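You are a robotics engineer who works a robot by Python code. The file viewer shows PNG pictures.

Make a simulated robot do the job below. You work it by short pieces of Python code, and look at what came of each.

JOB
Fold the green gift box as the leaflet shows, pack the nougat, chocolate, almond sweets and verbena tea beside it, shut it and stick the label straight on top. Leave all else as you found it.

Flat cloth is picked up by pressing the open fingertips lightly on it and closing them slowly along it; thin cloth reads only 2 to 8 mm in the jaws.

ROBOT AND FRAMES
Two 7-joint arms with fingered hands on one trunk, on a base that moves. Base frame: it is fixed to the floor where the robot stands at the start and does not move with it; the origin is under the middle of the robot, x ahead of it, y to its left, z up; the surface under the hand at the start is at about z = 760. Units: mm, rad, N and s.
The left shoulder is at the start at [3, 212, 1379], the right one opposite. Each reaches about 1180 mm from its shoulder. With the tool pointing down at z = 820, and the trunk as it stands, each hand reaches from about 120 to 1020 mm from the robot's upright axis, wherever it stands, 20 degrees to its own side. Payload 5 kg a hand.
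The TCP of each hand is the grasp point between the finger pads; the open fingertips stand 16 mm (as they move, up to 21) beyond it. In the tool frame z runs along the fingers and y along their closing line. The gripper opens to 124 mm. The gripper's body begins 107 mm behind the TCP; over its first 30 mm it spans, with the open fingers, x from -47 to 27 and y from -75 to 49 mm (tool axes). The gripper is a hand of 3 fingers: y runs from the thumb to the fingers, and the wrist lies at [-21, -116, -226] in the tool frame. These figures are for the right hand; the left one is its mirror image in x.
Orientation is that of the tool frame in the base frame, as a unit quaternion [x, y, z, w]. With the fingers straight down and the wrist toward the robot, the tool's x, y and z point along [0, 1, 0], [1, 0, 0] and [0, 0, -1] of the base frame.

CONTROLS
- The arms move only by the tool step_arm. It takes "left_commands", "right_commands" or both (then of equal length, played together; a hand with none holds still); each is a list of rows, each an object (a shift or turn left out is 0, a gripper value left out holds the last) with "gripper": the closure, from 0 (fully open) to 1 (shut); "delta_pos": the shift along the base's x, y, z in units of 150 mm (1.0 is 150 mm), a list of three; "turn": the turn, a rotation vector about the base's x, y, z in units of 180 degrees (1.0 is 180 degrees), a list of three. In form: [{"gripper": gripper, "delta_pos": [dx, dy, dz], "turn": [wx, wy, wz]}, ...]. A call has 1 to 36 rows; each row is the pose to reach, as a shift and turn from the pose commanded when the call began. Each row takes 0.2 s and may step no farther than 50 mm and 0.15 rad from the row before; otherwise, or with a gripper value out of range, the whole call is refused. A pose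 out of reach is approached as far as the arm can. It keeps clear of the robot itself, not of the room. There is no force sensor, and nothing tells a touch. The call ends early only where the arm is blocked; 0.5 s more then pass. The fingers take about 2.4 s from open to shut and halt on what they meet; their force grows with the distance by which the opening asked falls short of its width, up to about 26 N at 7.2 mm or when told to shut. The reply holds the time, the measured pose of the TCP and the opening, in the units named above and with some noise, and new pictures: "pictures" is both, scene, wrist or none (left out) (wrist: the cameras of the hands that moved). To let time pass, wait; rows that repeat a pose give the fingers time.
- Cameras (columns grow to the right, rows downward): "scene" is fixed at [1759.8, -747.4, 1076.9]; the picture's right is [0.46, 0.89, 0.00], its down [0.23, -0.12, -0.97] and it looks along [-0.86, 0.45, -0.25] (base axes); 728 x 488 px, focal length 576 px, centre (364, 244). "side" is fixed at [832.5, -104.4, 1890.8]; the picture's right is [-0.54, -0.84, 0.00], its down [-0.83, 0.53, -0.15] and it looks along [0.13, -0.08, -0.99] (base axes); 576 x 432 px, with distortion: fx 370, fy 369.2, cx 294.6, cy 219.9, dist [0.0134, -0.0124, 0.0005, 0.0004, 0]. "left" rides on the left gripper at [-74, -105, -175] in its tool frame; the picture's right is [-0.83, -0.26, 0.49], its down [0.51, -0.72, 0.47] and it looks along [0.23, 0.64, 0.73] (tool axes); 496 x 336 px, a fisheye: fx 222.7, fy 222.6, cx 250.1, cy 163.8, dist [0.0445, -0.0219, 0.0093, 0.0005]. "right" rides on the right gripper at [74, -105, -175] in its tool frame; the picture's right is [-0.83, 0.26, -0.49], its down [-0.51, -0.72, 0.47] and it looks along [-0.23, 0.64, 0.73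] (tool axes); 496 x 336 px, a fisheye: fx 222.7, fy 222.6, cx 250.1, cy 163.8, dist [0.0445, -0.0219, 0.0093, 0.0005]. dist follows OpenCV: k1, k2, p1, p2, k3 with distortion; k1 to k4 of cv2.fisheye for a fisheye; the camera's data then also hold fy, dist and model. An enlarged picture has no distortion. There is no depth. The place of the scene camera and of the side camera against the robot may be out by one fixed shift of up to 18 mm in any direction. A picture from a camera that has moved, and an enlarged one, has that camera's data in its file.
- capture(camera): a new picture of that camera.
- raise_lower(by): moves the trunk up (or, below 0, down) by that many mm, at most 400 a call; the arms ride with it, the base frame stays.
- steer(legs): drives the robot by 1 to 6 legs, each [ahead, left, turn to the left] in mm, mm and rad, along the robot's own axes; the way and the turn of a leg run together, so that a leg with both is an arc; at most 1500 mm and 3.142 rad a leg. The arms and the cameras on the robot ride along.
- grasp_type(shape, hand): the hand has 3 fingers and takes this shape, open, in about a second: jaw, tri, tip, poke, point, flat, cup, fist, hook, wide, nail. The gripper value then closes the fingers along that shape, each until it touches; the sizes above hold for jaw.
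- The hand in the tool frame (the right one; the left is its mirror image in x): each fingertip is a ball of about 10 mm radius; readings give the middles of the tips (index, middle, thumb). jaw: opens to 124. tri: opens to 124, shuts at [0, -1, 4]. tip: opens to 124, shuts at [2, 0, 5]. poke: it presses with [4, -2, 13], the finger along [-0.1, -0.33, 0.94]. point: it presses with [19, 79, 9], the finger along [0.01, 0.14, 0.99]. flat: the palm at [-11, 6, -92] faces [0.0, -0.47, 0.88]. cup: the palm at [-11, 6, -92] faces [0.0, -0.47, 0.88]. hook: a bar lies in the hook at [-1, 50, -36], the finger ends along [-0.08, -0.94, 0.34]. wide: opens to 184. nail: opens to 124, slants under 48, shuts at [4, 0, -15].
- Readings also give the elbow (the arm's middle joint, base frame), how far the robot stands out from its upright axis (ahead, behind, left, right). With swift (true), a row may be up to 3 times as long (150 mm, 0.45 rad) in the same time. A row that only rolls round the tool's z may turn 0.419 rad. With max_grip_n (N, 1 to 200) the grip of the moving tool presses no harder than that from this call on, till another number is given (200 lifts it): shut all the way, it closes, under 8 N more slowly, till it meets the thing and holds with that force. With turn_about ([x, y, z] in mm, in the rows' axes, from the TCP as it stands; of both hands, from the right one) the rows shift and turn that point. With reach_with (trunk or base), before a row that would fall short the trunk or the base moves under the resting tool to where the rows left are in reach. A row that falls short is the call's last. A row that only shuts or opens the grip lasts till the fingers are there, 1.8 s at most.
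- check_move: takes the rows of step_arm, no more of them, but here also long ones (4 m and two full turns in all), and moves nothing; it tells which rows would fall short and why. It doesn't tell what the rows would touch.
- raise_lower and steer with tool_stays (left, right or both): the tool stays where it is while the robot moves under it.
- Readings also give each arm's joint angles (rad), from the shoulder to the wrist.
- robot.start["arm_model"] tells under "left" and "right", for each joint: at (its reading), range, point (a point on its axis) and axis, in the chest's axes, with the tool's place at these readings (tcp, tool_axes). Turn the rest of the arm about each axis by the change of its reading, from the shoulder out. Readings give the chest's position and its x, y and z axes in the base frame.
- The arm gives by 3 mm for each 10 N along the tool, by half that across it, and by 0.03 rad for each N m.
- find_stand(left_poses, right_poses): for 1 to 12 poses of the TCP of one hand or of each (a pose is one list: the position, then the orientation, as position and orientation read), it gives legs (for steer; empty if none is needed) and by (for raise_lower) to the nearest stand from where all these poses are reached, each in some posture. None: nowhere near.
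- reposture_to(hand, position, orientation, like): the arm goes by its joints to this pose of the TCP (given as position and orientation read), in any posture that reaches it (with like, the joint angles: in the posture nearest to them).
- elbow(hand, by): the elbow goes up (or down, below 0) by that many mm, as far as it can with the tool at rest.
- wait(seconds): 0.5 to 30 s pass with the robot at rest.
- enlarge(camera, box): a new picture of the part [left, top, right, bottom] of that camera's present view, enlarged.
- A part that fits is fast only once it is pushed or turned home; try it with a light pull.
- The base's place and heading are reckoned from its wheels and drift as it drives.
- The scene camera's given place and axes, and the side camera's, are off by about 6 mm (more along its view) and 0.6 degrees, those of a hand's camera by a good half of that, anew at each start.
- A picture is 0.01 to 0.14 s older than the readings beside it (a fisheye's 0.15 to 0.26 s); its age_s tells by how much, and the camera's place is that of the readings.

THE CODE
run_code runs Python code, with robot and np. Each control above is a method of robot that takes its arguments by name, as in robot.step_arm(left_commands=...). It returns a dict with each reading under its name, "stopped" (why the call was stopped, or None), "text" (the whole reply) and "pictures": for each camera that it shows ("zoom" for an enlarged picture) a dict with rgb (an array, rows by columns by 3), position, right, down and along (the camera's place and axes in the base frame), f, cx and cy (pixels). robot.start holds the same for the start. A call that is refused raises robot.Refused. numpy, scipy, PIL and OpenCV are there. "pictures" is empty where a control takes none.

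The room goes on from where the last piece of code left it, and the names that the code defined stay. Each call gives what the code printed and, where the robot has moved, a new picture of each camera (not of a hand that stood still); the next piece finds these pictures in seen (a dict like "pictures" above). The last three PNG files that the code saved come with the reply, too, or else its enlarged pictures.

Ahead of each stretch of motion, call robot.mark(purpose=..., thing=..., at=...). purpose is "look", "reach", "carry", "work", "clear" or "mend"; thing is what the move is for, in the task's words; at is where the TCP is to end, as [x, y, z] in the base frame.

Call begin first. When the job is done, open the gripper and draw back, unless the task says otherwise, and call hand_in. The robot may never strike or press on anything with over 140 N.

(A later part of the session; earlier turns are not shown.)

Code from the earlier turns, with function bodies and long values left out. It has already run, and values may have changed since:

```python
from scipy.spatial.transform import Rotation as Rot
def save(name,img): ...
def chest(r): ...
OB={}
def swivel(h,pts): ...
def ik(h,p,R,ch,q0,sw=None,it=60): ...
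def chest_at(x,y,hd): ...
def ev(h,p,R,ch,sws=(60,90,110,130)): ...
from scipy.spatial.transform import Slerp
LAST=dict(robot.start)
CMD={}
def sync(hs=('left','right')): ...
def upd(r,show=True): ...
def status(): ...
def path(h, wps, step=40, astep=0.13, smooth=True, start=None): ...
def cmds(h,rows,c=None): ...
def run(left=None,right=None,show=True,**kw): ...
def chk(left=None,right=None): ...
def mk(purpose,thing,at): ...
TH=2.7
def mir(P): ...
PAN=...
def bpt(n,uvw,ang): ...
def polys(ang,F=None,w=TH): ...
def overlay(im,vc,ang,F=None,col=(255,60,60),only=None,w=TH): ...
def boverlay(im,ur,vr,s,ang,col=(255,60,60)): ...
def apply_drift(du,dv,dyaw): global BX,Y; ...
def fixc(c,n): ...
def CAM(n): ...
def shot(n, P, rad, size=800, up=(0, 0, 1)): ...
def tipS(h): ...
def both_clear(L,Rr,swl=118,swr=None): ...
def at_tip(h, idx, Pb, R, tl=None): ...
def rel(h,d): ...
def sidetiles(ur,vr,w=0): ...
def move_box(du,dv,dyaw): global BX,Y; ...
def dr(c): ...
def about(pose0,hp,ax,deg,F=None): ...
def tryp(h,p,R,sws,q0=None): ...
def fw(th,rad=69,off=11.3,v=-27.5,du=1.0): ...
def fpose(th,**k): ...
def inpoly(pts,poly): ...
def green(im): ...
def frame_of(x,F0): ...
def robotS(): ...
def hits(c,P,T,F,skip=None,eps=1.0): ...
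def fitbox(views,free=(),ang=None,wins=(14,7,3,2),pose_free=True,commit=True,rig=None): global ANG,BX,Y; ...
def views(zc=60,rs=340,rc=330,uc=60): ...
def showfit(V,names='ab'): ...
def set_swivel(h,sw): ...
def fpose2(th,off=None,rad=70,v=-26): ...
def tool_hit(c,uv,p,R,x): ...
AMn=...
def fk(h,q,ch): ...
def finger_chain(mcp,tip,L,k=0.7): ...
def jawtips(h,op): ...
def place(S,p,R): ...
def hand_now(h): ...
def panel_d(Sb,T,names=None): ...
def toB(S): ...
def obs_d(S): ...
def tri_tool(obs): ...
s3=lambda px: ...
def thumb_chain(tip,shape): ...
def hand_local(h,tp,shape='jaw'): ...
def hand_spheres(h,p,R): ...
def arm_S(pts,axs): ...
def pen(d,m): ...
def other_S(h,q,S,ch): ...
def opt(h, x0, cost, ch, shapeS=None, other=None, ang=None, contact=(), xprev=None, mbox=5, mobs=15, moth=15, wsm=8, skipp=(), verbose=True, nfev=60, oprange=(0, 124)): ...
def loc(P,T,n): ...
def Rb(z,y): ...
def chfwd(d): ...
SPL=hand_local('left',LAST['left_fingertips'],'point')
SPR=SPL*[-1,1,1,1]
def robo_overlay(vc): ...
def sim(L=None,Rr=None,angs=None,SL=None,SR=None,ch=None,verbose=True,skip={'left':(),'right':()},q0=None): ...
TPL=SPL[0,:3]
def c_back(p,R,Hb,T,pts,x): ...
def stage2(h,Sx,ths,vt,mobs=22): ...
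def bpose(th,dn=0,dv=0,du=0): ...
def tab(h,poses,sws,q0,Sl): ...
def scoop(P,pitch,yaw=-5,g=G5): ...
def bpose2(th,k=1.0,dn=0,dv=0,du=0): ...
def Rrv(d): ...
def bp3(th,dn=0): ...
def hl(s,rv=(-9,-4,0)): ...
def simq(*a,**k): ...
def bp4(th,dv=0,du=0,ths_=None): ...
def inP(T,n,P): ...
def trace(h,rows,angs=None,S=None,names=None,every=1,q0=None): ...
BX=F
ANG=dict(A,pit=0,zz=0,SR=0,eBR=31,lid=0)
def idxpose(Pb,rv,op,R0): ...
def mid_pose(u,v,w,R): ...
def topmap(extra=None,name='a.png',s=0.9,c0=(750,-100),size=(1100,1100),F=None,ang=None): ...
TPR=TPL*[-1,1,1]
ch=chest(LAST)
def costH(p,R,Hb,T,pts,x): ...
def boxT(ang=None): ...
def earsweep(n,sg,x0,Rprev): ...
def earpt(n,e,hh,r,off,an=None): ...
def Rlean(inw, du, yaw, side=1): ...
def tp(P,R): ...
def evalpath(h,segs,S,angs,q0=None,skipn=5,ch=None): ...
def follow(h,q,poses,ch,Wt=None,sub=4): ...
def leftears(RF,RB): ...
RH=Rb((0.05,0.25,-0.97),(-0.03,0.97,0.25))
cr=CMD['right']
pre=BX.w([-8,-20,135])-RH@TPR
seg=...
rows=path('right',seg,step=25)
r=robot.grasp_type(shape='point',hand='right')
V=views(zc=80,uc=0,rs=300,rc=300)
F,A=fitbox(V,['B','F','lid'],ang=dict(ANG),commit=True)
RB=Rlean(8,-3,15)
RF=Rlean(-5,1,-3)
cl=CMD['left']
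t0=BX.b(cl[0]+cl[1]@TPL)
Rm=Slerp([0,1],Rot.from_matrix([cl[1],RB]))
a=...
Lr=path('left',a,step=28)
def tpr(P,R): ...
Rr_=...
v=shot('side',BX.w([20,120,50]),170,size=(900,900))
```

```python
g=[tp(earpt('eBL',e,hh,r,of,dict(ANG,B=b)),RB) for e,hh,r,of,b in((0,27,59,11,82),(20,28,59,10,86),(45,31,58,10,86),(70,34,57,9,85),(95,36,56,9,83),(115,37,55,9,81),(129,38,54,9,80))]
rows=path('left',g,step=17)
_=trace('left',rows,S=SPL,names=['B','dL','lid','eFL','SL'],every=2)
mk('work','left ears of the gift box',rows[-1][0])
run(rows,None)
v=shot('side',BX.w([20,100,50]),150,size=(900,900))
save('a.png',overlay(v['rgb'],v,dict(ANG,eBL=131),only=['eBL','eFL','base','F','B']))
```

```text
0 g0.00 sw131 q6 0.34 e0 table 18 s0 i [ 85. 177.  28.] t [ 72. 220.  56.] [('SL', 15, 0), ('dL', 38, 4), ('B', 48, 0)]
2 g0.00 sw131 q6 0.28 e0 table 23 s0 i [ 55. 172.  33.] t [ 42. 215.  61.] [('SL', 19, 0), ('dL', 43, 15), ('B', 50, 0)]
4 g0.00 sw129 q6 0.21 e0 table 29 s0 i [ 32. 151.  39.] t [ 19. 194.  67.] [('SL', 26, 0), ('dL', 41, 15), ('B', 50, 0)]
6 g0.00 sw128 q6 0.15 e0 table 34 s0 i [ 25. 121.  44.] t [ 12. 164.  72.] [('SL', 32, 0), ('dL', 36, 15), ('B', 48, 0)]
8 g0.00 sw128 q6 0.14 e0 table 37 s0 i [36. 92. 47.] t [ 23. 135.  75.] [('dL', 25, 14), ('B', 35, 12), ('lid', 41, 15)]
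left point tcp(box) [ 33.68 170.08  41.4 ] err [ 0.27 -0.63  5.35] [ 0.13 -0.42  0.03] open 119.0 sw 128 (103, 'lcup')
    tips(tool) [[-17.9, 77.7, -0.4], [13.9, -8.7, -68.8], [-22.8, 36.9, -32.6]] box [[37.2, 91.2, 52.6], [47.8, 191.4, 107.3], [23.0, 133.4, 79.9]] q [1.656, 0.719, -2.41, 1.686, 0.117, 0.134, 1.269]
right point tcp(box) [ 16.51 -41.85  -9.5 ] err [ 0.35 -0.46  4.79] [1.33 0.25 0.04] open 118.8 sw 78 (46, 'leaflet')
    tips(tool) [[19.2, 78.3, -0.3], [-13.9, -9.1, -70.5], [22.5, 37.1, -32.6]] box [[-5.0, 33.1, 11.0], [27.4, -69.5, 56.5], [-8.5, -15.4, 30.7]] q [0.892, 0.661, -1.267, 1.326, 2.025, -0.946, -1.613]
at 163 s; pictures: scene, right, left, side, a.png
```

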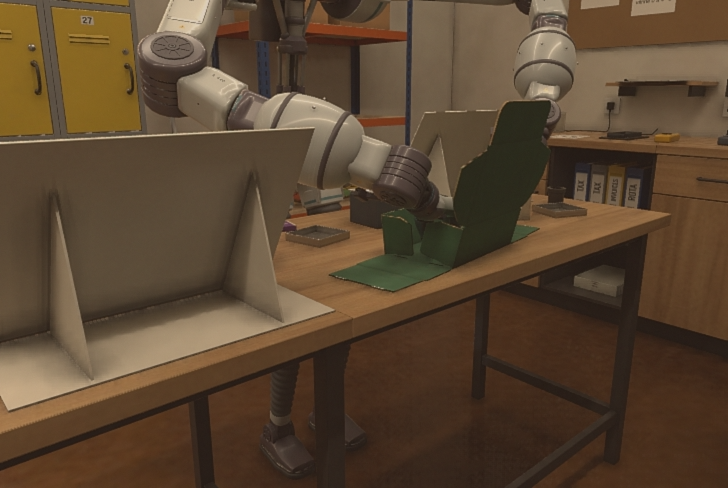

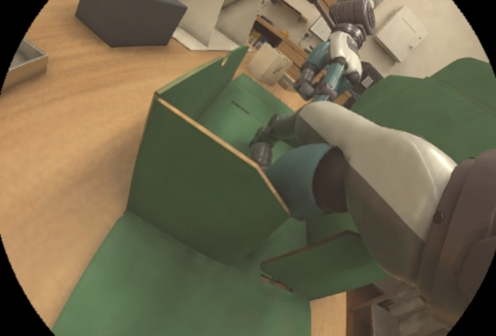

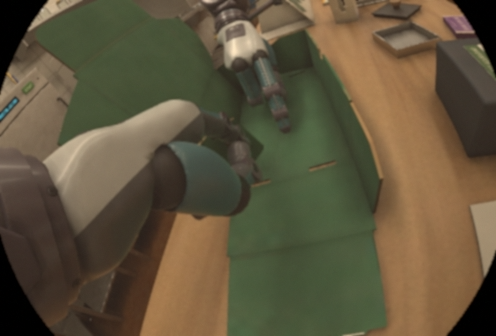

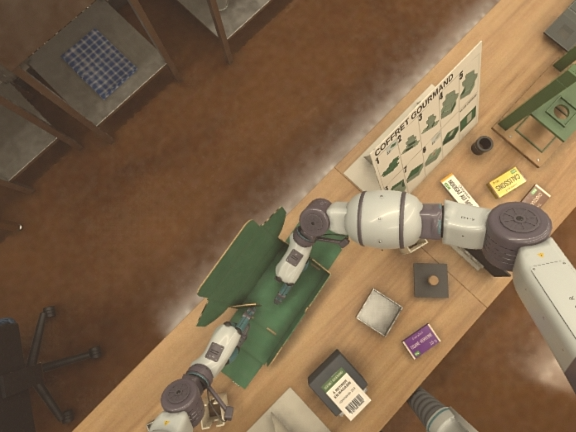

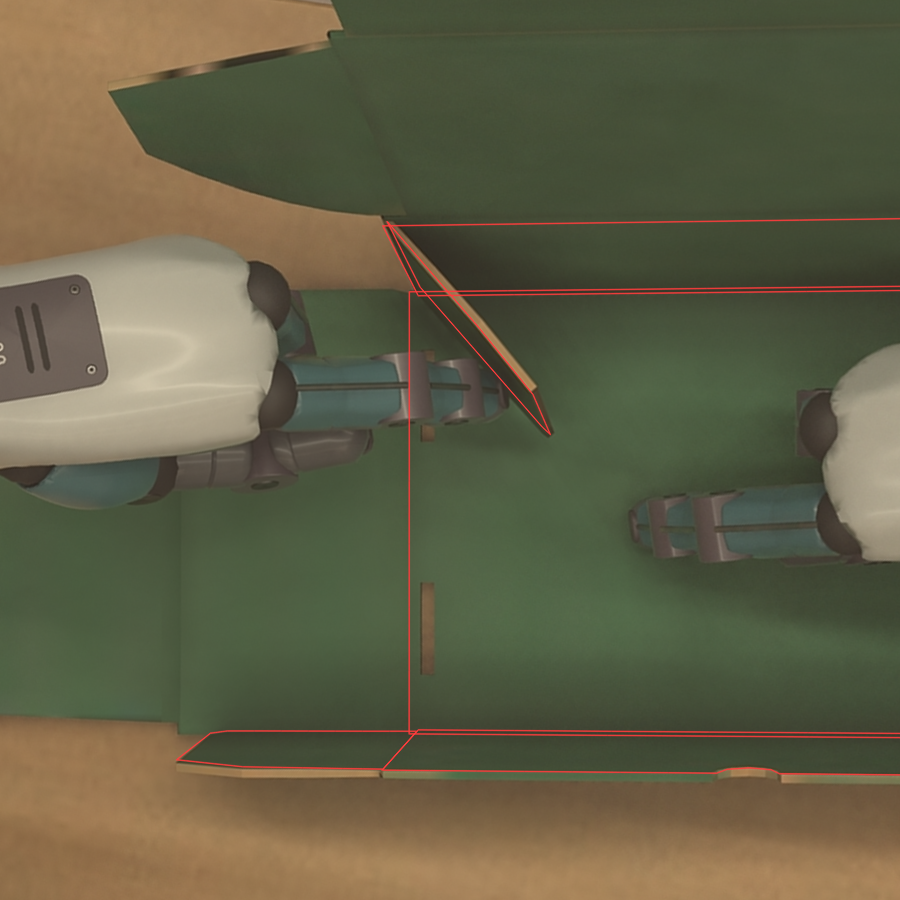

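```python
ANG.update(eBL=86,B=77.5)
Rm=Slerp([0,1],Rot.from_matrix([RB,RF]))
b=[tp([24,125,44],Rm(.05).as_matrix()),tp([2,160,42],Rm(.3).as_matrix()),tp([-48,203,38],Rm(.85).as_matrix()),tp([-84,212,32],RF),tp([-103,196,28],RF),tp(earpt('eFL',0,28,59,17),RF)]
f=[tp(earpt('eFL',e,hh,r,of,dict(ANG,F=ff)),RF) for e,hh,r,of,ff in((0,28,59,11,86),(20,30,59,10,89),(45,32,58,10,90),(70,34,57,10,89),(95,35,56,10,87),(115,36,55,10,85),(128,36,54,10,84))]
r1=path('left',b,step=26);r2=path('left',f,step=17,start=r1[-1])
qs=trace('left',r1+r2,S=SPL,names=['F','eFL','eBL','SL','IL'])
chk(r1+r2)
```

```text
0 g0.00 sw129 q6 0.16 e0 table 34 s0 i [ 27. 117.  44.] t [ 15. 159.  73.] [('eBL', -11, 2), ('SL', 32, 0), ('IL', 60, 18)]
1 g0.00 sw131 q6 0.17 e0 table 33 s0 i [ 15. 141.  43.] t [  4. 183.  72.] [('eBL', 6, 0), ('SL', 30, 0), ('IL', 56, 18)]
2 g0.00 sw133 q6 0.19 e0 lcup 51 s21 i [ -1. 163.  42.] t [-10. 205.  73.] [('SL', 28, 0), ('eBL', 31, 0), ('IL', 48, 0)]
3 g0.00 sw132 q6 0.21 e0 lcup 33 s20 i [-23. 186.  40.] t [-29. 227.  74.] [('SL', 27, 0), ('IL', 33, 0), ('eFL', 47, 0)]
4 g0.00 sw131 q6 0.24 e0 lcup 27 s20 i [-49. 203.  38.] t [-53. 242.  73.] [('eFL', 24, 0), ('SL', 24, 0), ('IL', 24, 0)]
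5 g0.00 sw130 q6 0.24 e0 lcup 28 s10 i [-78. 211.  33.] t [-80. 250.  70.] [('eFL', 9, 2), ('IL', 20, 0), ('SL', 21, 0)]
6 g0.00 sw130 q6 0.21 e0 lstand 22 s32 i [-100.  201.   29.] t [-102.  239.   65.] [('eFL', 7, 2), ('SL', 23, 0), ('IL', 26, 0)]
7 g0.00 sw131 q6 0.18 e0 lstand 28 s32 i [-98. 177.  27.] t [-101.  215.   64.] [('eFL', 1, 4), ('SL', 21, 0), ('IL', 35, 0)]
8 g0.00 sw128 q6 0.24 e0 table 20 s0 i [-83. 178.  30.] t [-85. 216.  66.] [('eFL', -13, 2), ('SL', 17, 0), ('IL', 30, 0)]
9 g0.00 sw126 q6 0.28 e0 table 22 s0 i [-68. 177.  32.] t [-70. 215.  68.] [('eFL', 1, 0), ('SL', 18, 0), ('IL', 31, 0)]
10 g0.00 sw124 q6 0.31 e0 table 23 s0 i [-53. 171.  33.] t [-56. 209.  69.] [('eFL', 16, 0), ('SL', 19, 0), ('IL', 36, 0)]
11 g0.00 sw123 q6 0.34 e0 table 24 s0 i [-40. 165.  34.] t [-42. 202.  70.] [('SL', 20, 0), ('eFL', 29, 0), ('IL', 43, 0)]
12 g0.00 sw123 q6 0.34 e0 table 26 s0 i [-30. 152.  36.] t [-32. 190.  72.] [('SL', 22, 0), ('eBL', 38, 0), ('eFL', 39, 0)]
13 g0.00 sw123 q6 0.34 e0 table 28 s0 i [-24. 138.  38.] t [-26. 176.  74.] [('SL', 25, 0), ('eBL', 26, 0), ('eFL', 45, 0)]
14 g0.00 sw123 q6 0.33 e0 table 30 s0 i [-22. 123.  40.] t [-25. 161.  76.] [('eBL', 22, 0), ('SL', 27, 0), ('eFL', 47, 0)]
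15 g0.00 sw124 q6 0.31 e0 table 32 s0 i [-25. 108.  42.] t [-27. 145.  78.] [('eBL', 17, 12), ('SL', 31, 0), ('F', 45, 0)]
16 g0.00 sw125 q6 0.28 e0 table 32 s0 i [-31.  94.  42.] t [-34. 132.  79.] [('eBL', 9, 12), ('SL', 38, 0), ('F', 38, 0)]
check: every row is in reach
left fingertips at the last pose, as now bent (base frame): [[777.0, 27.0, 805.0], [778.0, 113.0, 882.0], [758.0, 60.0, 841.0]]
at 163 s; pictures: scene, side
```

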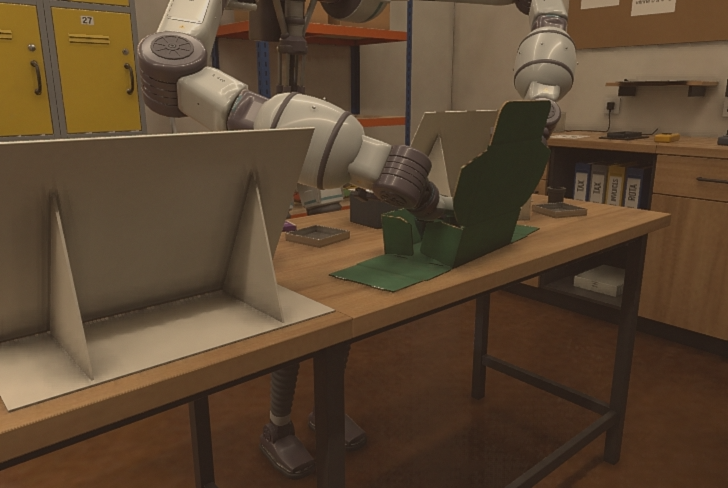

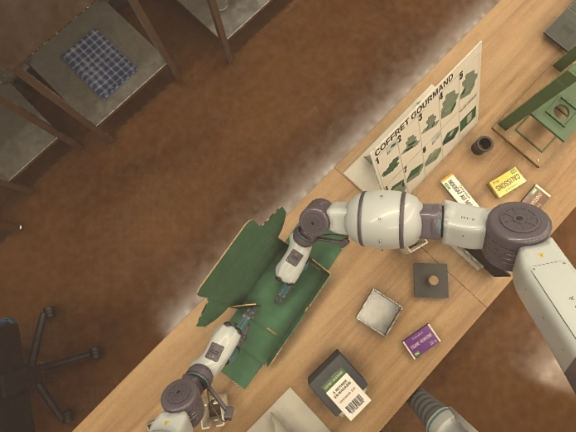

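```python
b=[tp([24,125,44],Rm(.05).as_matrix()),tp([2,160,42],Rm(.3).as_matrix()),tp([-48,205,38],Rm(.85).as_matrix()),tp([-84,215,31],RF),tp([-102,199,27],RF),tp(earpt('eFL',0,28,59,18),RF)]
r1=path('left',b,step=24);r2=path('left',f,step=17,start=r1[-1])
mk('reach','left ears of the gift box',r1[-1][0])
run(r1[:4],None,show=False)
sw=swivel('left',fk('left',LAST['left_joint angles'],chest(LAST))[2]);print('sw',sw)
if sw>118 and not LAST['stopped']:
    mk('work','left ears of the gift box',r2[-1][0])
    run(r1[4:]+r2,None)
v=shot('side',BX.w([0,100,50]),150,size=(900,900))
save('a.png',overlay(v['rgb'],v,dict(ANG,eFL=130),only=['eBL','eFL','base','F','B']))
```

```text
sw 133.7832651447262
left point tcp(box) [ -7.87 168.81  52.6 ] err [ 0.81 -0.72  3.43] [-0.2  -0.1   0.08] open 0.2 sw 114 (100, 'lstand')
    tips(tool) [[-19.2, 77.9, -0.1], [13.9, -8.7, -68.8], [-22.8, 36.9, -32.6]] box [[-30.9, 92.3, 45.8], [5.1, 171.0, 122.1], [-33.1, 130.5, 81.6]] q [1.566, 0.77, -2.168, 1.791, -1.45, 0.428, 2.492]
right point tcp(box) [ 16.82 -42.42  -9.1 ] err [ 0.65 -1.02  5.19] [1.55 0.2  0.04] open 0.0 sw 78 (46, 'leaflet')
    tips(tool) [[19.2, 78.3, 0.0], [-13.9, -9.1, -70.5], [22.5, 37.1, -32.6]] box [[-4.7, 32.5, 11.4], [27.7, -70.4, 56.8], [-8.2, -16.1, 31.2]] q [0.89, 0.661, -1.265, 1.325, 2.028, -0.946, -1.614]
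at 169 s; pictures: scene, right, left, side, a.png
```

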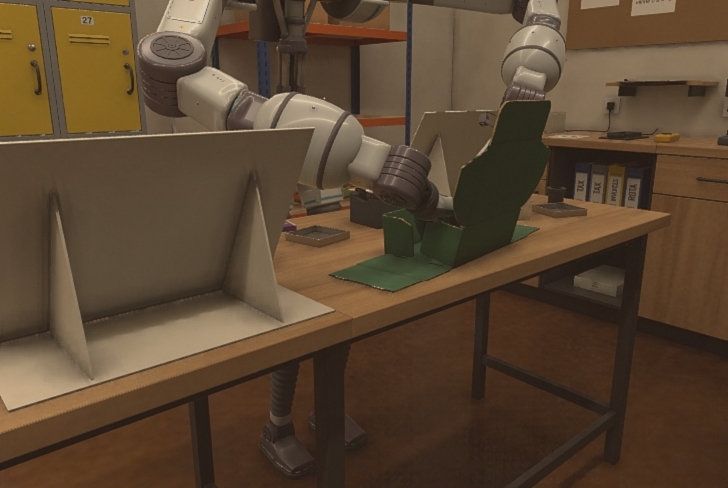

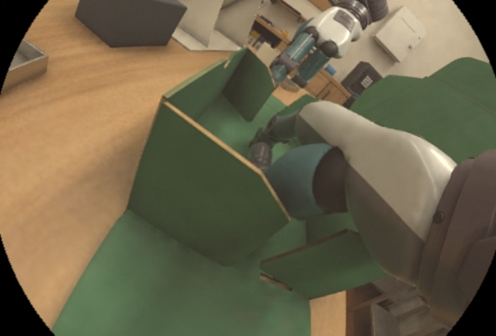

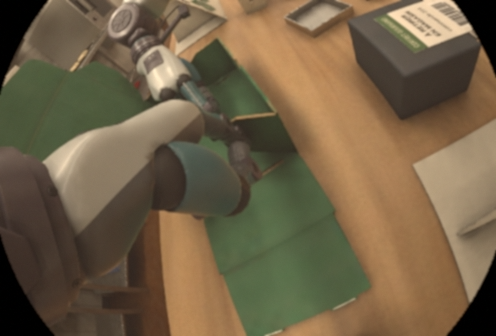

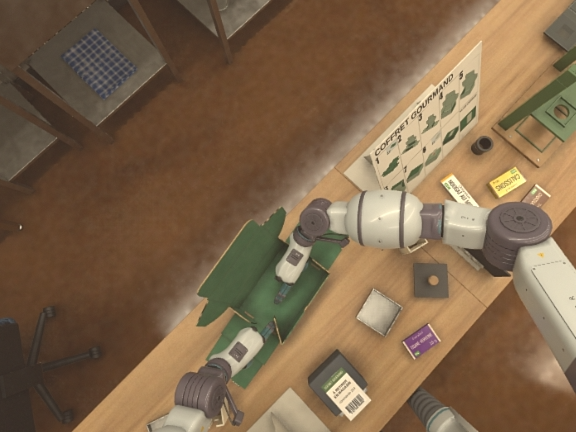

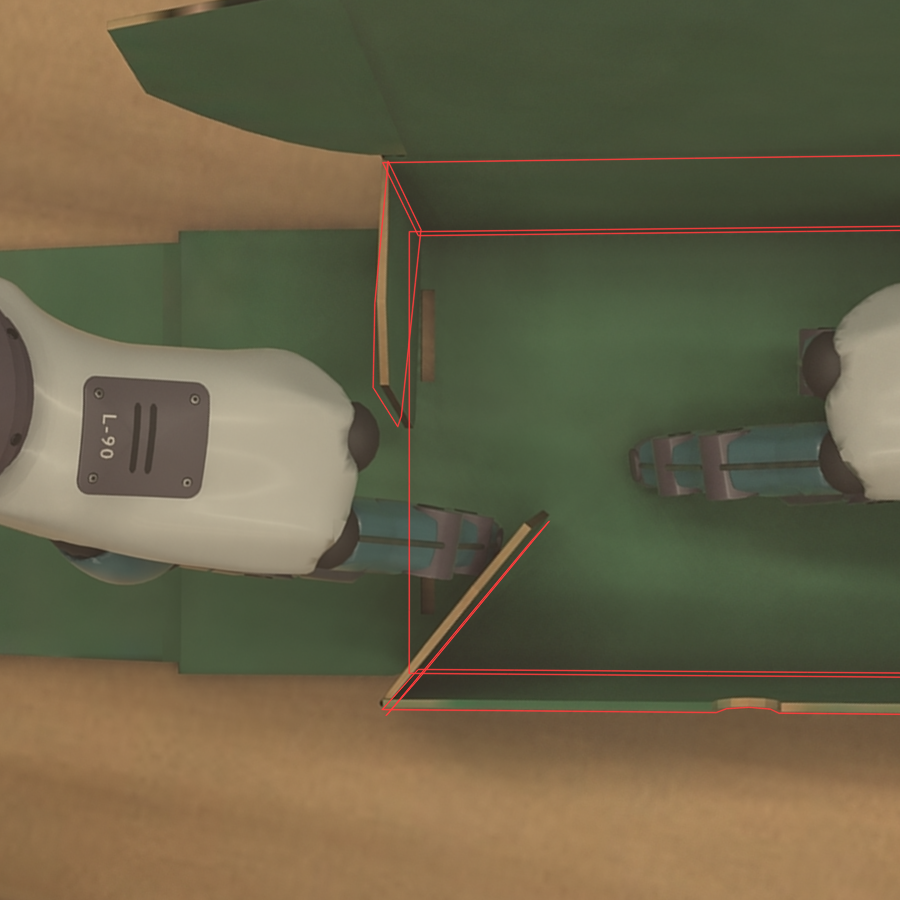

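```python
ANG.update(eBL=89,eFL=86,B=76,F=85)
def _boxT0(ang):
    T={}
    for n,(par,hp,ax,poly) in PAN.items():
        if par is None:
            R=Rot.from_rotvec(np.radians([-ang.get('rol',0),-ang.get('pit',0),0])).as_matrix();t=np.array([0,0,ang.get('zz',0.)])
            if ang.get('tip',0):
                R2=Rot.from_rotvec([0,np.radians(ang['tip']),0]).as_matrix();c=np.array([78.,0,0]);R=R2@R;t=c+R2@(t-c)
            T[n]=(R,t);continue
        R0,t0=T[par];hp=np.array([*hp,TH/2]);R=Rot.from_rotvec(np.array([*ax,0])*np.radians(ang.get(n,0))).as_matrix()
        T[n]=(R0@R,R0@(hp-R@hp)+t0)
    return T
print(boxT(dict(ANG,tip=15))['IR'][0]@[-70,-287,0]+boxT(dict(ANG,tip=15))['IR'][1])
S36=hand_local('right',jawtips('right',36));print(np.c_[np.arange(len(S36)),S36].round().astype(int).tolist()[:23])
BX0=BX
def fl(c1,ph,**k): return dict(ANG,SR=c1,spR=ph/2,IR=ph/2,**k)
for dv,dyaw in((0,0),(30,0),(30,-8),(0,-10)):
  BX=frame_of([0,dv,dyaw],BX0)
  print('shift',dv,dyaw,'box clear',{n:round(d) for n,d in zip(OB,obs_d(np.array([[*BX.w([a,b,2]),0] for a in(-72,0,72) for b in(-290,290)])).min(1)) if d<100 and n!='table'})
  for op in(10,36):
    an=fl(0,0,tip=15)
    def cost(p,R,Hb,T,pts,x):
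        l=inP(T,'IR',Hb);zl=(R[:,2]@BX.R)
        return np.r_[(l[0]-[-52,-287+6,-15])*[.3,2,2],(zl[1]-.65)*40,zl[0]*8]
    R0=Rb((.2,.62,-.75),(1,-.2,0));q0,e=ik('right',BX.w([-70,-295,25]),R0,ch,LAST['right_joint angles'],80)
    x,p,R,Hb=opt('right',np.r_[q0,op/100],cost,ch,ang=an,contact=[(i,-1) for i in (0,1,2,3)],mbox=2,mobs=18,wsm=2,oprange=(op,op))
    print(op,'idx',inP(boxT(an),'IR',Hb)[0].round(),Hb[0].round(),Hb[8].round(),Hb[16].round(),'z',R[:,2]@BX.R,'y',R[:,1]@BX.R)
BX=BX0
```

```text
[ -64.96 -287.     38.31]
[[0, 8, 28, 4, 10], [1, 8, 33, -3, 10], [2, 9, 39, -11, 12], [3, 10, 43, -26, 10], [4, 11, 47, -41, 13], [5, 12, 44, -60, 12], [6, 14, 40, -79, 12], [7, 15, 36, -98, 14], [8, -16, 28, 5, 10], [9, -16, 36, -1, 10], [10, -16, 44, -7, 12], [11, -16, 51, -23, 10], [12, -16, 59, -40, 13], [13, -15, 53, -59, 12], [14, -15, 47, -79, 12], [15, -15, 41, -98, 14], [16, 0, -28, 3, 10], [17, 1, -34, -8, 10], [18, 2, -39, -19, 13], [19, 4, -43, -39, 12], [20, 6, -47, -59, 14], [21, 9, -43, -84, 19], [22, 12, -39, -105, 19]]
shift 0 0 box clear {'lfin1': 94, 'lcup': 46}
   q [-0.04  0.97 -0.35  1.75  1.38 -0.28 -0.2   0.1 ] sw 80 | box -5 s2 IR | obs 2 s16 table | oth 1000 wrist [-242. -404.  178.]
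10 idx [ -60. -289.  -13.] [ -59. -289.   23.   10.] [ -55. -312.   15.   10.] [ -86. -298.   12.   10.] z [ 0.28  0.36 -0.89] y [0.95 0.04 0.31]
   q [-0.2   0.87 -0.15  1.84  1.13 -0.44  0.43  0.36] sw 73 | box -1 s2 IR | obs 3 s8 table | oth 1000 wrist [-278. -389.  184.]
36 idx [ -84. -281.  -14.] [ -82. -281.   29.   10.] [ -87. -299.   13.   10.] [-137. -270.   22.   10.] z [ 0.23  0.57 -0.79] y [ 0.95 -0.32  0.05]
shift 30 0 box clear {'lfin1': 95, 'lcup': 25}
   q [-0.07  1.   -0.37  1.8   1.41 -0.3   0.17  0.1 ] sw 82 | box -1 s2 IR | obs 4 s8 table | oth 1000 wrist [-259. -417.  176.]
10 idx [ -86. -281.  -14.] [ -84. -281.   29.   10.] [ -85. -300.   14.   10.] [-114. -283.   22.   10.] z [ 0.2   0.59 -0.78] y [ 0.98 -0.18  0.11]
   q [-0.1   1.01 -0.37  1.83  1.32 -0.3   0.3   0.36] sw 84 | box -1 s2 IR | obs 4 s8 table | oth 1000 wrist [-269. -412.  179.]
36 idx [ -86. -281.  -14.] [ -84. -281.   29.   10.] [ -86. -300.   14.   10.] [-139. -277.   20.   10.] z [ 0.19  0.59 -0.78] y [ 0.98 -0.2   0.08]
shift 30 -8 box clear {'lcup': -1, 'rcup': 99}
   q [ 0.06  0.93 -0.4   2.    0.68 -1.1   1.61  0.1 ] sw 70 | box -1 s2 IR | obs 4 s10 table | oth 1000 wrist [-168. -354.  258.]
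10 idx [ -66. -281.  -14.] [ -65. -281.   24.   10.] [ -83. -293.   14.   10.] [ -90. -268.   36.   10.] z [-0.01  0.6  -0.8 ] y [ 0.63 -0.62 -0.47]
   q [ 0.04  0.94 -0.39  2.02  0.71 -1.09  1.59  0.36] sw 70 | box -1 s2 IR | obs 4 s8 table | oth 1000 wrist [-174. -355.  262.]
36 idx [ -66. -281.  -14.] [ -65. -281.   24.   10.] [ -83. -294.   14.   10.] [-107. -254.   49.   10.] z [-0.02  0.62 -0.78] y [ 0.64 -0.59 -0.49]
shift 0 -10 box clear {'lcup': 29, 'rcup': 75}
   q [ 0.    0.98 -0.35  1.98  0.75 -1.03  1.54  0.1 ] sw 74 | box -1 s2 IR | obs 4 s10 table | oth 1000 wrist [-166. -364.  256.]
10 idx [ -67. -282.  -14.] [ -66. -282.   24.   10.] [ -83. -295.   14.   10.] [ -91. -270.   36.   10.] z [-0.04  0.61 -0.79] y [ 0.67 -0.57 -0.47]
   q [-0.02  0.95 -0.31  2.01  0.74 -1.08  1.56  0.36] sw 71 | box -1 s2 IR | obs 4 s10 table | oth 1000 wrist [-172. -356.  263.]
36 idx [ -66. -281.  -14.] [ -65. -281.   24.   10.] [ -83. -294.   14.   10.] [-107. -254.   49.   10.] z [-0.03  0.62 -0.78] y [ 0.64 -0.58 -0.49]
at 169 s; pictures: none, as the robot has not moved
```

```python
def wedge(h,an,op=36,u0=-50,lean=.6,mobs=20,verbose=True,S=None,sw=80,y0=None):
    sv=-1 if h=='right' else 1;n='IR' if h=='right' else 'IL'
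    def cost(p,R,Hb,T,pts,x):
        l=inP(T,n,Hb);zl=(R[:,2]@BX.R)
        return np.r_[(l[2]-[u0,sv*(290+7),-9])*[1.5,1,1],(-sv*zl[1]-lean)*60,(R[:,1]@BX.R)[2]*10,max(0,l[0,2]+16)*2]
    R0=Rb((.2,-sv*.6,-.75),(1,sv*.2,0));q0,e=ik(h,BX.w([-80,sv*295,35]),R0,ch,LAST[h+'_joint angles'],sw)
    x,p,R,Hb=opt(h,np.r_[q0,op/100],cost,ch,ang=an,shapeS=S,contact=[(i,-1) for i in (0,1,2,3,4)],mbox=3,mobs=mobs,wsm=2,oprange=(op,op),verbose=verbose)
    l=inP(boxT(an),n,Hb);Sx=other_S(h,x[:7],S if S is not None else hand_local(h,jawtips(h,op)),ch);od=obs_d(Sx)
    print('  tip',l[0].round(),'s2',l[2].round(),'low %.0f'%(Hb[:,2]-Hb[:,3]).min(),'z',R[:,2]@BX.R,'y',R[:,1]@BX.R,{k:round(d) for k,d in zip(OB,od.min(1)) if d<45 and k!='table'})
    return x,p,R
for du,dv,dyaw in((0,0,0),(0,20,0),(-20,15,0),(-20,0,0),(-15,10,-3),(-40,10,0)):
    BX=frame_of([du,dv,dyaw],BX0)
    print('shift',du,dv,dyaw,'box clear',{n:round(d) for n,d in zip(OB,obs_d(np.array([[*BX.w([a,b,2]),0] for a in np.linspace(-72,72,9) for b in(-290,290)])).min(1)) if d<100 and n!='table'})
    wedge('right',fl(0,0,tip=20),verbose=False)
    wedge('right',fl(0,0,tip=20),S=SPR,verbose=False)
BX=BX0
```

```text
shift 0 0 0 box clear {'lfin1': 94, 'lcup': 35}
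  tip [ -50. -279.  -17.] s2 [ -50. -297.   -9.] low 4 z [ 0.28  0.58 -0.76] y [ 0.56 -0.75 -0.36] {'leaflet': 11}
  tip [ -41. -285.  -22.] s2 [ -50. -297.   -9.] low 10 z [ 0.13  0.6  -0.79] y [ 0.92 -0.37 -0.13] {'leaflet': 12, 'rcup': 20}
shift 0 20 0 box clear {'lfin1': 94, 'lcup': 16}
  tip [ -58. -285.  -21.] s2 [ -50. -297.   -8.] low 4 z [-0.09  0.59 -0.8 ] y [ 0.9  -0.28 -0.32] {'leaflet': 20}
  tip [ -43. -285.  -23.] s2 [ -50. -297.   -9.] low 10 z [ 0.04  0.6  -0.8 ] y [ 0.99 -0.15 -0.06] {'leaflet': 20, 'rcup': 19, 'div': 34}
shift -20 15 0 box clear {'lfin1': 73, 'lcup': 21, 'rcup': 99}
  tip [ -56. -284.  -21.] s2 [ -50. -297.   -8.] low 4 z [-0.01  0.59 -0.81] y [ 0.85 -0.42 -0.32] {'leaflet': 19}
  tip [ -44. -285.  -23.] s2 [ -50. -297.   -9.] low 10 z [-0.01  0.6  -0.8 ] y [ 0.99 -0.1  -0.09] {'leaflet': 15, 'rcup': 5, 'div': 28}
shift -20 0 0 box clear {'lfin1': 74, 'leaflet': 92, 'lcup': 36, 'rcup': 94}
  tip [ -52. -282.  -16.] s2 [ -51. -299.   -6.] low 4 z [ 0.3   0.6  -0.74] y [ 0.7  -0.67 -0.26] {'leaflet': 6, 'rcup': 31}
  tip [ -43. -285.  -23.] s2 [ -50. -297.   -9.] low 10 z [ 0.03  0.6  -0.8 ] y [ 0.97 -0.22 -0.12] {'leaflet': 8, 'rcup': 7, 'div': 33}
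shift -15 10 -3 box clear {'lfin1': 93, 'lcup': 24, 'rcup': 90}
  tip [ -57. -284.  -21.] s2 [ -50. -297.   -8.] low 4 z [-0.03  0.59 -0.8 ] y [ 0.87 -0.38 -0.31] {'leaflet': 15, 'rcup': 41}
  tip [ -45. -285.  -23.] s2 [ -50. -297.   -9.] low 10 z [-0.07  0.6  -0.8 ] y [ 0.99 -0.06 -0.13] {'leaflet': 16, 'rcup': 4, 'div': 31}
shift -40 10 0 box clear {'lfin1': 53, 'leaflet': 97, 'lcup': 26, 'rcup': 79}
  tip [ -57. -284.  -21.] s2 [ -50. -297.   -8.] low 4 z [-0.02  0.59 -0.8 ] y [ 0.86 -0.4  -0.31] {'leaflet': 11, 'rcup': 32}
  tip [ -46. -285.  -24.] s2 [ -50. -297.   -9.] low 10 z [-0.12  0.6  -0.79] y [ 0.98 -0.08 -0.2 ] {'leaflet': 15, 'rcup': 4, 'div': 37}
at 169 s; pictures: none, as the robot has not moved
```

```python
print({h:AMn[h]['rg'].round(2).tolist() for h in AMn})
VP=45
def pinch_pose(h,vp,w,rho,tip=0,pitch=0,Fa=90):
    # jaw pinch on the front wall; hand leans to its own side by rho
    sv=1 if h=='left' else -1;T=boxT(dict(ANG,tip=tip,F=Fa));Rb_,tb=T['base']
    P=T['F'][0]@np.array([-77-w,vp,TH/2])+T['F'][1]
    z=Rb_@np.array([np.sin(np.radians(pitch)),-sv*np.sin(np.radians(rho)),-np.cos(np.radians(rho))]);R=Rb(z,Rb_@np.array([1.,0,0]))
    return [BX.w(P)-R@np.array([0,-.5,4.]),R]
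SL0=hand_local('left',jawtips('left',3))
for rho in(0,12,22):
  for sw in(40,70,100):
    o=[]
    for tip in(0,17):
        p,R=pinch_pose('left',VP,45,rho,tip);q,e=ik('left',p,R,ch,[0.5,0.5,-0.5,1.8,0,0.8,0],sw);Sx=other_S('left',q,SL0,ch);od=obs_d(Sx)
        o.append((q.round(2).tolist(),round(float(np.linalg.norm(e)),1),{k:round(d) for k,d in zip(OB,od.min(1)) if d<70 and k!='table'}))
    print(rho,sw,o)
```

```text
{'left': [[-1.15, 2.97], [-0.4, 2.57], [-2.57, 2.57], [0.03, 2.51], [-2.86, 2.86], [-2.01, 2.01], [-3.0, 3.0]], 'right': [[-1.15, 2.97], [-0.4, 2.57], [-2.57, 2.57], [0.03, 2.51], [-2.86, 2.86], [-2.01, 2.01], [-3.0, 3.0]]}
0 40 [([0.47, 0.44, -1.05, 2.05, 2.84, 1.62, -1.91], 76.0, {'lstand': -71, 'lfin1': 28, 'lfin2': 67}), ([0.58, 0.39, -0.91, 1.97, 0.31, -1.77, 1.12], 0.0, {'lstand': -49, 'lfin1': 58})]
0 70 [([0.95, 0.56, -1.6, 2.11, 2.84, 1.64, -1.42], 171.8, {'lstand': -33}), ([1.05, 0.61, -1.43, 2.25, 2.84, 1.75, -1.48], 342.6, {'lstand': 54})]
0 100 [([1.44, 0.43, -2.15, 2.19, 2.84, 1.56, -0.93], 250.1, {'lstand': 30}), ([1.6, 0.54, -2.02, 2.35, 2.84, 1.45, -1.04], 392.4, {})]
12 40 [([0.37, 0.51, -0.96, 2.1, 2.84, 1.4, -1.84], 91.5, {'lstand': -66, 'lfin1': 20}), ([0.5, 0.45, -0.82, 2.02, 0.37, -1.59, 1.19], 0.0, {'lstand': -57, 'lfin1': 58, 'lfin2': 62})]
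12 70 [([0.88, 0.65, -1.54, 2.13, 2.84, 1.41, -1.35], 141.2, {'lstand': -52}), ([0.98, 0.7, -1.38, 2.27, 2.84, 1.54, -1.42], 321.1, {'lstand': 46})]
12 100 [([1.39, 0.54, -2.14, 2.16, 2.84, 1.35, -0.86], 176.7, {'lstand': -2}), ([1.54, 0.62, -2.03, 2.28, 2.84, 1.24, -0.99], 319.3, {})]
22 40 [([0.28, 0.55, -0.87, 2.11, 2.84, 1.2, -1.8], 101.3, {'lstand': -63, 'lfin1': 11}), ([0.42, 0.5, -0.75, 2.05, 0.42, -1.42, 1.23], 0.0, {'lstand': -68, 'lfin1': 49, 'lfin2': 62})]
22 70 [([0.79, 0.72, -1.47, 2.12, 2.84, 1.19, -1.29], 110.0, {'lstand': -73, 'lfin1': 55}), ([0.9, 0.76, -1.34, 2.26, 2.84, 1.34, -1.38], 291.9, {'lstand': 25})]
22 100 [([1.33, 0.63, -2.12, 2.12, 2.84, 1.17, -0.78], 114.0, {'lstand': -22}), ([1.48, 0.69, -2.03, 2.22, 2.84, 1.05, -0.93], 253.6, {'lstand': 56})]
at 169 s; pictures: none, as the robot has not moved
```

```python
def ikm(h,p,R,sw,ch=None,br=-1):
    ch=ch or chest(LAST);best=None
    for q5 in(0.3,1.2,2.0,-0.8):
      for q7 in(-1.5,0,1.5):
        q,e=ik(h,p,R,ch,[0.4+sw/120,0.6,-0.3-sw/70,1.7,q5,br*1.0,q7],sw);e=float(np.linalg.norm(e))
        if q[5]*br<0: e+=5
        if best is None or e<best[1]: best=(q,e)
        if best[1]<0.3: return best
    return best
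for rho in(0,12,22):
  for sw in(55,75,95,110):
    o=[]
    for tip in(0,17):
        p,R=pinch_pose('left',VP,45,rho,tip,pitch=3);q,e=ikm('left',p,R,sw);Sx=other_S('left',q,SL0,ch);od=obs_d(Sx)
        o.append((q.round(2).tolist(),round(e,1),{k:round(d) for k,d in zip(OB,od.min(1)) if d<70 and k!='table'}))
    print(rho,sw,o)
```

```text
0 55 [([0.69, 0.52, -1.33, 2.04, -0.02, -1.61, 1.48], 0.0, {'lstand': -75, 'lfin1': 48}), ([0.77, 0.5, -1.16, 1.99, 0.41, -1.68, 1.34], 0.0, {'lstand': -29})]
0 75 [([1.02, 0.54, -1.7, 2.04, 0.15, -1.58, 1.79], 0.0, {'lstand': -34}), ([1.09, 0.57, -1.53, 1.99, 0.59, -1.53, 1.61], 0.0, {'lstand': 53})]
0 95 [([1.33, 0.45, -2.05, 2.04, 0.31, -1.51, 2.09], 0.0, {'lstand': 8}), ([1.41, 0.52, -1.91, 1.99, 0.74, -1.34, 1.85], 0.0, {})]
0 110 [([1.52, 0.33, -2.28, 2.04, 0.42, -1.43, 2.31], 0.0, {'lstand': 39}), ([1.63, 0.43, -2.16, 1.99, 0.81, -1.18, 2.02], 0.0, {})]
12 55 [([0.59, 0.61, -1.25, 2.08, -0.04, -1.38, 1.57], 0.2, {'lstand': -79, 'lfin1': 35, 'lfin2': 66}), ([0.69, 0.58, -1.09, 2.04, 0.43, -1.49, 1.42], 0.0, {'lstand': -37})]
12 75 [([0.95, 0.64, -1.65, 2.08, 0.06, -1.38, 1.88], 0.0, {'lstand': -55, 'lfin1': 69}), ([1.03, 0.66, -1.49, 2.04, 0.55, -1.34, 1.7], 0.0, {'lstand': 32})]
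12 95 [([1.29, 0.56, -2.04, 2.08, 0.15, -1.35, 2.2], 0.0, {'lstand': -17}), ([1.38, 0.62, -1.91, 2.04, 0.63, -1.17, 1.96], 0.0, {})]
12 110 [([1.49, 0.44, -2.29, 2.08, 0.22, -1.3, 2.44], 0.1, {'lstand': 5}), ([1.61, 0.53, -2.18, 2.04, 0.66, -1.03, 2.17], 0.0, {})]
22 55 [([0.5, 0.66, -1.17, 2.09, -0.06, -1.18, 1.64], 0.0, {'lstand': -73, 'lfin1': 22}), ([0.6, 0.64, -1.03, 2.07, 0.43, -1.32, 1.48], 0.1, {'lstand': -48})]
22 75 [([0.87, 0.72, -1.6, 2.09, -0.03, -1.19, 1.97], 0.0, {'lstand': -75, 'lfin1': 50}), ([0.96, 0.73, -1.45, 2.07, 0.5, -1.18, 1.77], 0.0, {'lstand': 10})]
22 95 [([1.24, 0.65, -2.03, 2.09, 0.0, -1.2, 2.31], 0.0, {'lstand': -37}), ([1.34, 0.7, -1.9, 2.07, 0.52, -1.02, 2.07], 0.0, {'lstand': 55})]
22 110 [([1.46, 0.53, -2.29, 2.09, 0.03, -1.19, 2.56], 0.0, {'lstand': -15}), ([1.58, 0.6, -2.19, 2.07, 0.5, -0.91, 2.32], 0.0, {'lstand': 59})]
at 169 s; pictures: none, as the robot has not moved
```

```python
def pinch_pose(h,vp,w,rho,tip=0,Fa=88,rev=False):
    sv=1 if h=='left' else -1;T=boxT(dict(ANG,tip=tip,F=Fa));Rf,tf=T['F']
    P=Rf@np.array([-77-w,vp,TH/2])+tf
    z=Rf@np.array([np.cos(np.radians(rho)),-sv*np.sin(np.radians(rho)),0]);R=Rb(z,Rf@np.array([0,0,-1. if rev else 1.]))
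    return [BX.w(P)-R@np.array([0,-.5,4.]),R]
for rho in(15,28):
  for sw in(80,100,115):
    o=[]
    for tip in(0,17):
        p,R=pinch_pose('left',30,45,rho,tip,rev=True);q,e=ik('left',p,R,ch,LAST['left_joint angles']*np.array([1,1,1,1,1,2,.3]),sw);Sx=other_S('left',q,SL0,ch);od=obs_d(Sx)
        pd=panel_d(toB(Sx),boxT(dict(ANG,tip=tip)),['lid','tuck','dL','eFL','eBL'])
        o.append((q.round(2).tolist(),round(e,1),{k:round(d) for k,d in zip(OB,od.min(1)) if d<70 and k!='table'},{k:round(d.min()) for k,d in pd.items() if d.min()<50}))
    print(rho,sw,o)
def Rside(h,lean,pitch=0,yaw=0):
    # thumb inward; hand leans outward by lean, toward the robot by pitch
    sv=1 if h=='left' else -1
    R=Rot.from_euler('z',yaw*sv,degrees=True)*Rot.from_rotvec([0,-np.radians(pitch),0])*Rot.from_rotvec([-sv*np.radians(lean),0,0])
    return Rb(R.apply([0,0,-1.]),R.apply([0,sv*1.,0]))
J36=jawtips('right',36)
for P,lean in(([-45,-292,15],25),([-45,-240,105],25),([-40,-150,150],25),([-35,-70,100],20),([-35,-147,40],0)):
  for pitch in(0,15):
    R=Rside('right',lean,pitch);p=BX.w(P)-R@((J36[0]+J36[1])/2);o=[]
    for sw in(30,55,80):
        q,e=ikm('right',p,R,sw);od=obs_d(other_S('right',q,S36,ch));o.append((q.round(2).tolist(),round(e,1),{k:round(d) for k,d in zip(OB,od.min(1)) if d<50 and k!='table'}))
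    print(P,lean,pitch,o)
```

```text
15 80 [([1.13, 0.49, -1.55, 1.58, -1.39, 1.35, 1.05], np.float64(0.0), {}, {'lid': 49, 'tuck': 48}), ([1.17, 0.42, -1.5, 1.35, -1.09, 1.58, 0.95], np.float64(0.1), {}, {'lid': 50, 'tuck': 49})]
15 100 [([1.4, 0.45, -1.92, 1.58, -1.13, 1.11, 0.97], np.float64(0.0), {}, {'lid': 50, 'tuck': 48}), ([1.4, 0.4, -1.87, 1.35, -0.81, 1.4, 0.82], np.float64(0.0), {}, {})]
15 115 [([1.57, 0.37, -2.18, 1.58, -0.89, 0.94, 0.85], np.float64(0.1), {}, {'tuck': 50}), ([1.55, 0.33, -2.14, 1.35, -0.58, 1.29, 0.69], np.float64(0.0), {}, {})]
28 80 [([1.08, 0.58, -1.51, 1.62, -1.31, 1.23, 0.84], np.float64(0.0), {'lstand': 60}, {'lid': 47, 'tuck': 48, 'dL': 46, 'eFL': 37}), ([1.12, 0.51, -1.47, 1.4, -1.0, 1.47, 0.78], np.float64(0.0), {}, {'lid': 48, 'tuck': 49, 'dL': 47, 'eFL': 37})]
28 100 [([1.36, 0.54, -1.91, 1.62, -1.03, 0.99, 0.72], np.float64(0.0), {}, {'lid': 49, 'tuck': 50, 'dL': 47, 'eFL': 37}), ([1.37, 0.48, -1.86, 1.4, -0.71, 1.29, 0.62], np.float64(0.0), {}, {'dL': 49, 'eFL': 37})]
28 115 [([1.55, 0.46, -2.19, 1.62, -0.76, 0.84, 0.57], np.float64(0.0), {}, {'dL': 50, 'eFL': 37}), ([1.53, 0.42, -2.14, 1.4, -0.47, 1.19, 0.47], np.float64(0.0), {}, {'eFL': 37})]
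[-45, -292, 15] 25 0 [([0.3, 0.42, -0.19, 1.75, 0.24, -1.86, 1.6], 0.0, {'leaflet': 28}), ([0.44, 0.72, -0.56, 1.75, 0.58, -1.72, 1.93], 0.0, {'leaflet': 28}), ([0.8, 0.94, -1.12, 1.75, 0.86, -1.49, 2.19], 0.0, {'leaflet': 28})]
[-45, -292, 15] 25 15 [([0.14, 0.42, -0.11, 1.89, 0.21, -1.6, 1.64], 0.0, {'leaflet': 22}), ([0.25, 0.74, -0.44, 1.89, 0.44, -1.48, 1.98], 0.0, {'leaflet': 22}), ([0.6, 1.0, -0.99, 1.89, 0.62, -1.3, 2.3], 0.0, {'leaflet': 22})]
[-45, -240, 105] 25 0 [([0.38, 0.43, -0.25, 1.92, 0.3, -1.99, 1.72], 30.7, {}), ([0.56, 0.74, -0.62, 1.91, 0.68, -1.9, 2.07], 0.1, {}), ([0.97, 0.95, -1.21, 1.91, 0.96, -1.63, 2.32], 0.1, {})]
[-45, -240, 105] 25 15 [([0.22, 0.44, -0.19, 2.06, 0.24, -1.82, 1.74], 0.1, {}), ([0.37, 0.78, -0.52, 2.06, 0.51, -1.68, 2.11], 0.0, {}), ([0.8, 1.03, -1.11, 2.06, 0.71, -1.46, 2.43], 0.0, {})]
[-40, -150, 150] 25 0 [([0.49, 0.39, -0.42, 2.0, 0.35, -1.99, 1.91], 81.1, {}), ([0.72, 0.68, -0.8, 1.99, 0.76, -1.99, 2.28], 5.4, {}), ([1.14, 0.85, -1.35, 1.99, 1.05, -1.7, 2.52], 0.0, {})]
[-40, -150, 150] 25 15 [([0.34, 0.42, -0.38, 2.14, 0.23, -1.98, 1.92], 0.0, {}), ([0.57, 0.73, -0.75, 2.14, 0.54, -1.83, 2.31], 0.0, {}), ([1.05, 0.92, -1.33, 2.14, 0.77, -1.58, 2.63], 0.0, {})]
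[-35, -70, 100] 20 0 [([0.51, 0.31, -0.63, 1.92, 0.23, -1.99, 2.04], 67.1, {}), ([0.78, 0.54, -1.01, 1.91, 0.66, -1.99, 2.42], 7.3, {}), ([1.17, 0.65, -1.51, 1.91, 0.97, -1.74, 2.68], 0.1, {})]
[-35, -70, 100] 20 15 [([0.39, 0.36, -0.63, 2.05, 0.07, -1.96, 2.09], 0.1, {}), ([0.68, 0.61, -1.02, 2.05, 0.42, -1.87, 2.49], 0.0, {}), ([1.12, 0.71, -1.54, 2.05, 0.69, -1.66, 2.82], 0.0, {})]
[-35, -147, 40] 0 0 [([0.44, 0.3, -0.68, 1.77, -0.19, -1.99, 1.88], 46.3, {}), ([0.71, 0.51, -1.08, 1.77, 0.29, -1.99, 2.29], 39.5, {}), ([1.08, 0.59, -1.56, 1.77, 0.7, -1.93, 2.63], 0.1, {})]
[-35, -147, 40] 0 15 [([0.34, 0.35, -0.68, 1.89, -0.29, -1.94, 2.04], 0.1, {}), ([0.63, 0.56, -1.09, 1.89, 0.1, -1.98, 2.43], 0.0, {}), ([1.03, 0.64, -1.6, 1.89, 0.47, -1.87, 2.8], 0.0, {})]
at 169 s; pictures: none, as the robot has not moved
```

```python
OP=40;SJ=hand_local('right',jawtips('right',OP));JO=jawtips('right',OP)
pL0=pinch_pose('left',30,45,20,0,rev=True);pL1=pinch_pose('left',30,45,20,17,rev=True)
qL0=ik('left',*pL0,ch,[1.4,.5,-1.9,1.6,-1.1,1.05,.8],105)[0];qL1=ik('left',*pL1,ch,qL0,105)[0]
def sideplan(h,states,q0,R0,oths,op=OP,verbose=True):
    sv=1 if h=='left' else -1;n='IL' if h=='left' else 'IR';x=np.r_[q0,op/100];Rprev=R0;out=[]
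    for c1,ph,tip,sph,tg,mb in states:
        an=dict(ANG,tip=tip,F=88,**({'SL':c1,'spL':ph/2,'IL':ph/2} if h=='left' else {'SR':c1,'spR':ph/2,'IR':ph/2}))
        def cost(p,R,Hb,T,pts,x):
            l=inP(T,n,Hb);yb=R[:,1]@BX.R
            return np.r_[(l[sph]-[tg[0],sv*(208.5+tg[1]),tg[2]])*[.5,2,2 if tip==0 else .3],Rot.from_matrix(R@Rprev.T).as_rotvec()*20,(yb[0]-.2)*15,max(0,abs(x[5])-1.8)*100,max(0,abs(x[6])-2.6)*100]
        x,p,R,Hb=opt(h,x,cost,ch,other=oths[tip>5],ang=an,contact=[(i,mb) for i in (0,1,2,3,8,9,10,11)]+[(16,4)],mbox=5,mobs=20,moth=25,wsm=3,oprange=(op,op),verbose=verbose)
        l=inP(boxT(an),n,Hb);Rprev=R;out.append((c1,ph,tip,x,p,R))
        print((c1,ph,tip),'idx',(l[0]-[0,sv*208.5,0]).round(),'mid',(l[8]-[0,sv*208.5,0]).round(),'th',(l[16]-[0,sv*208.5,0]).round(),'box',Hb[0,:3].round(),'low %.0f'%(Hb[:,2]-Hb[:,3]).min(),'z',R[:,2]@BX.R,'y',R[:,1]@BX.R)
    return out
oths=[other_S('left',qL0,SL0,ch),other_S('left',qL1,SL0,ch)]
R0=Rside('right',36,0,10);q0,e=ikm('right',BX.w([-50,-270,30]),R0,70)
ST=[(0,0,17,0,(-45,70,-15),2),(14,10,8,0,(-45,70,-12),-1),(28,20,0,0,(-45,68,-10.3),-1),(45,35,0,0,(-45,66,-10.3),-1),(65,52,0,0,(-42,64,-10.3),-1),(82,68,0,0,(-38,62,-10.3),-1),(88,90,0,0,(-32,60,-10.3),-1)]
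SP=sideplan('right',ST,q0,R0,oths)
```

```text
q [ 0.5   0.93 -0.73  1.79  0.93 -1.41  2.1   0.4 ] sw 71 | box 2 s2 IR | obs 6 s10 table | oth 230 wrist [ -94. -304.  288.]
(0, 0, 17) idx [-45. -70. -17.] mid [-67. -68. -26.] th [-62. -24.  17.] box [ -45. -279.   20.] low 6 z [ 0.11  0.62 -0.78] y [-0.03 -0.78 -0.62]
   q [ 0.51  0.97 -0.71  1.85  0.95 -1.41  2.07  0.4 ] sw 72 | box 2 s0 IR | obs 32 s24 leaflet | oth 224 wrist [-100. -304.  321.]
(14, 10, 8) idx [-45. -70. -12.] mid [-68. -67. -18.] th [-61. -42.  39.] box [ -38. -275.   56.] low 41 z [ 0.11  0.62 -0.78] y [ 0.05 -0.78 -0.62]
   q [ 0.51  0.99 -0.7   1.94  0.95 -1.43  2.09  0.4 ] sw 71 | box 0 s0 IR | obs 57 s23 leaflet | oth 214 wrist [-113. -284.  349.]
(28, 20, 0) idx [-45. -68. -10.] mid [-69. -65. -14.] th [-59. -65.  48.] box [ -45. -252.   86.] low 70 z [ 0.1   0.63 -0.77] y [ 0.11 -0.78 -0.62]
   q [ 0.56  0.96 -0.71  2.04  0.94 -1.51  2.16  0.4 ] sw 68 | box 0 s0 IR | obs 109 s23 leaflet | oth 186 wrist [-118. -239.  389.]
(45, 35, 0) idx [-45. -66. -10.] mid [-69. -62. -12.] th [-61. -94.  40.] box [ -45. -204.  127.] low 110 z [ 0.1   0.63 -0.77] y [ 0.14 -0.77 -0.62]
   q [ 0.6   0.86 -0.76  2.1   0.88 -1.6   2.24  0.4 ] sw 63 | box -1 s8 IR | obs 126 s10 table | oth 118 wrist [-118. -174.  404.]
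(65, 52, 0) idx [-42. -64. -10.] mid [-65. -59.  -9.] th [ -60. -117.   12.] box [ -42. -137.  144.] low 126 z [ 0.1   0.64 -0.76] y [ 0.16 -0.77 -0.62]
   q [ 0.66  0.74 -0.83  2.06  0.86 -1.68  2.24  0.4 ] sw 58 | box -1 s8 IR | obs 113 s10 table | oth 65 wrist [ -97. -120.  393.]
(82, 68, 0) idx [-38. -62. -11.] mid [-62. -58.  -9.] th [ -56. -118.  -21.] box [-38. -82. 129.] low 113 z [ 0.02  0.63 -0.77] y [ 0.17 -0.76 -0.62]
   q [ 0.7   0.66 -0.91  1.97  0.82 -1.76  2.24  0.4 ] sw 57 | box -1 s10 IR | obs 89 s10 table | oth 44 wrist [-72. -80. 371.]
(88, 90, 0) idx [-32. -60. -11.] mid [-56. -56.  -9.] th [ -49. -107.  -44.] box [-32. -60. 101.] low 89 z [-0.05  0.58 -0.82] y [ 0.15 -0.8  -0.58]
at 169 s; pictures: none, as the robot has not moved
```

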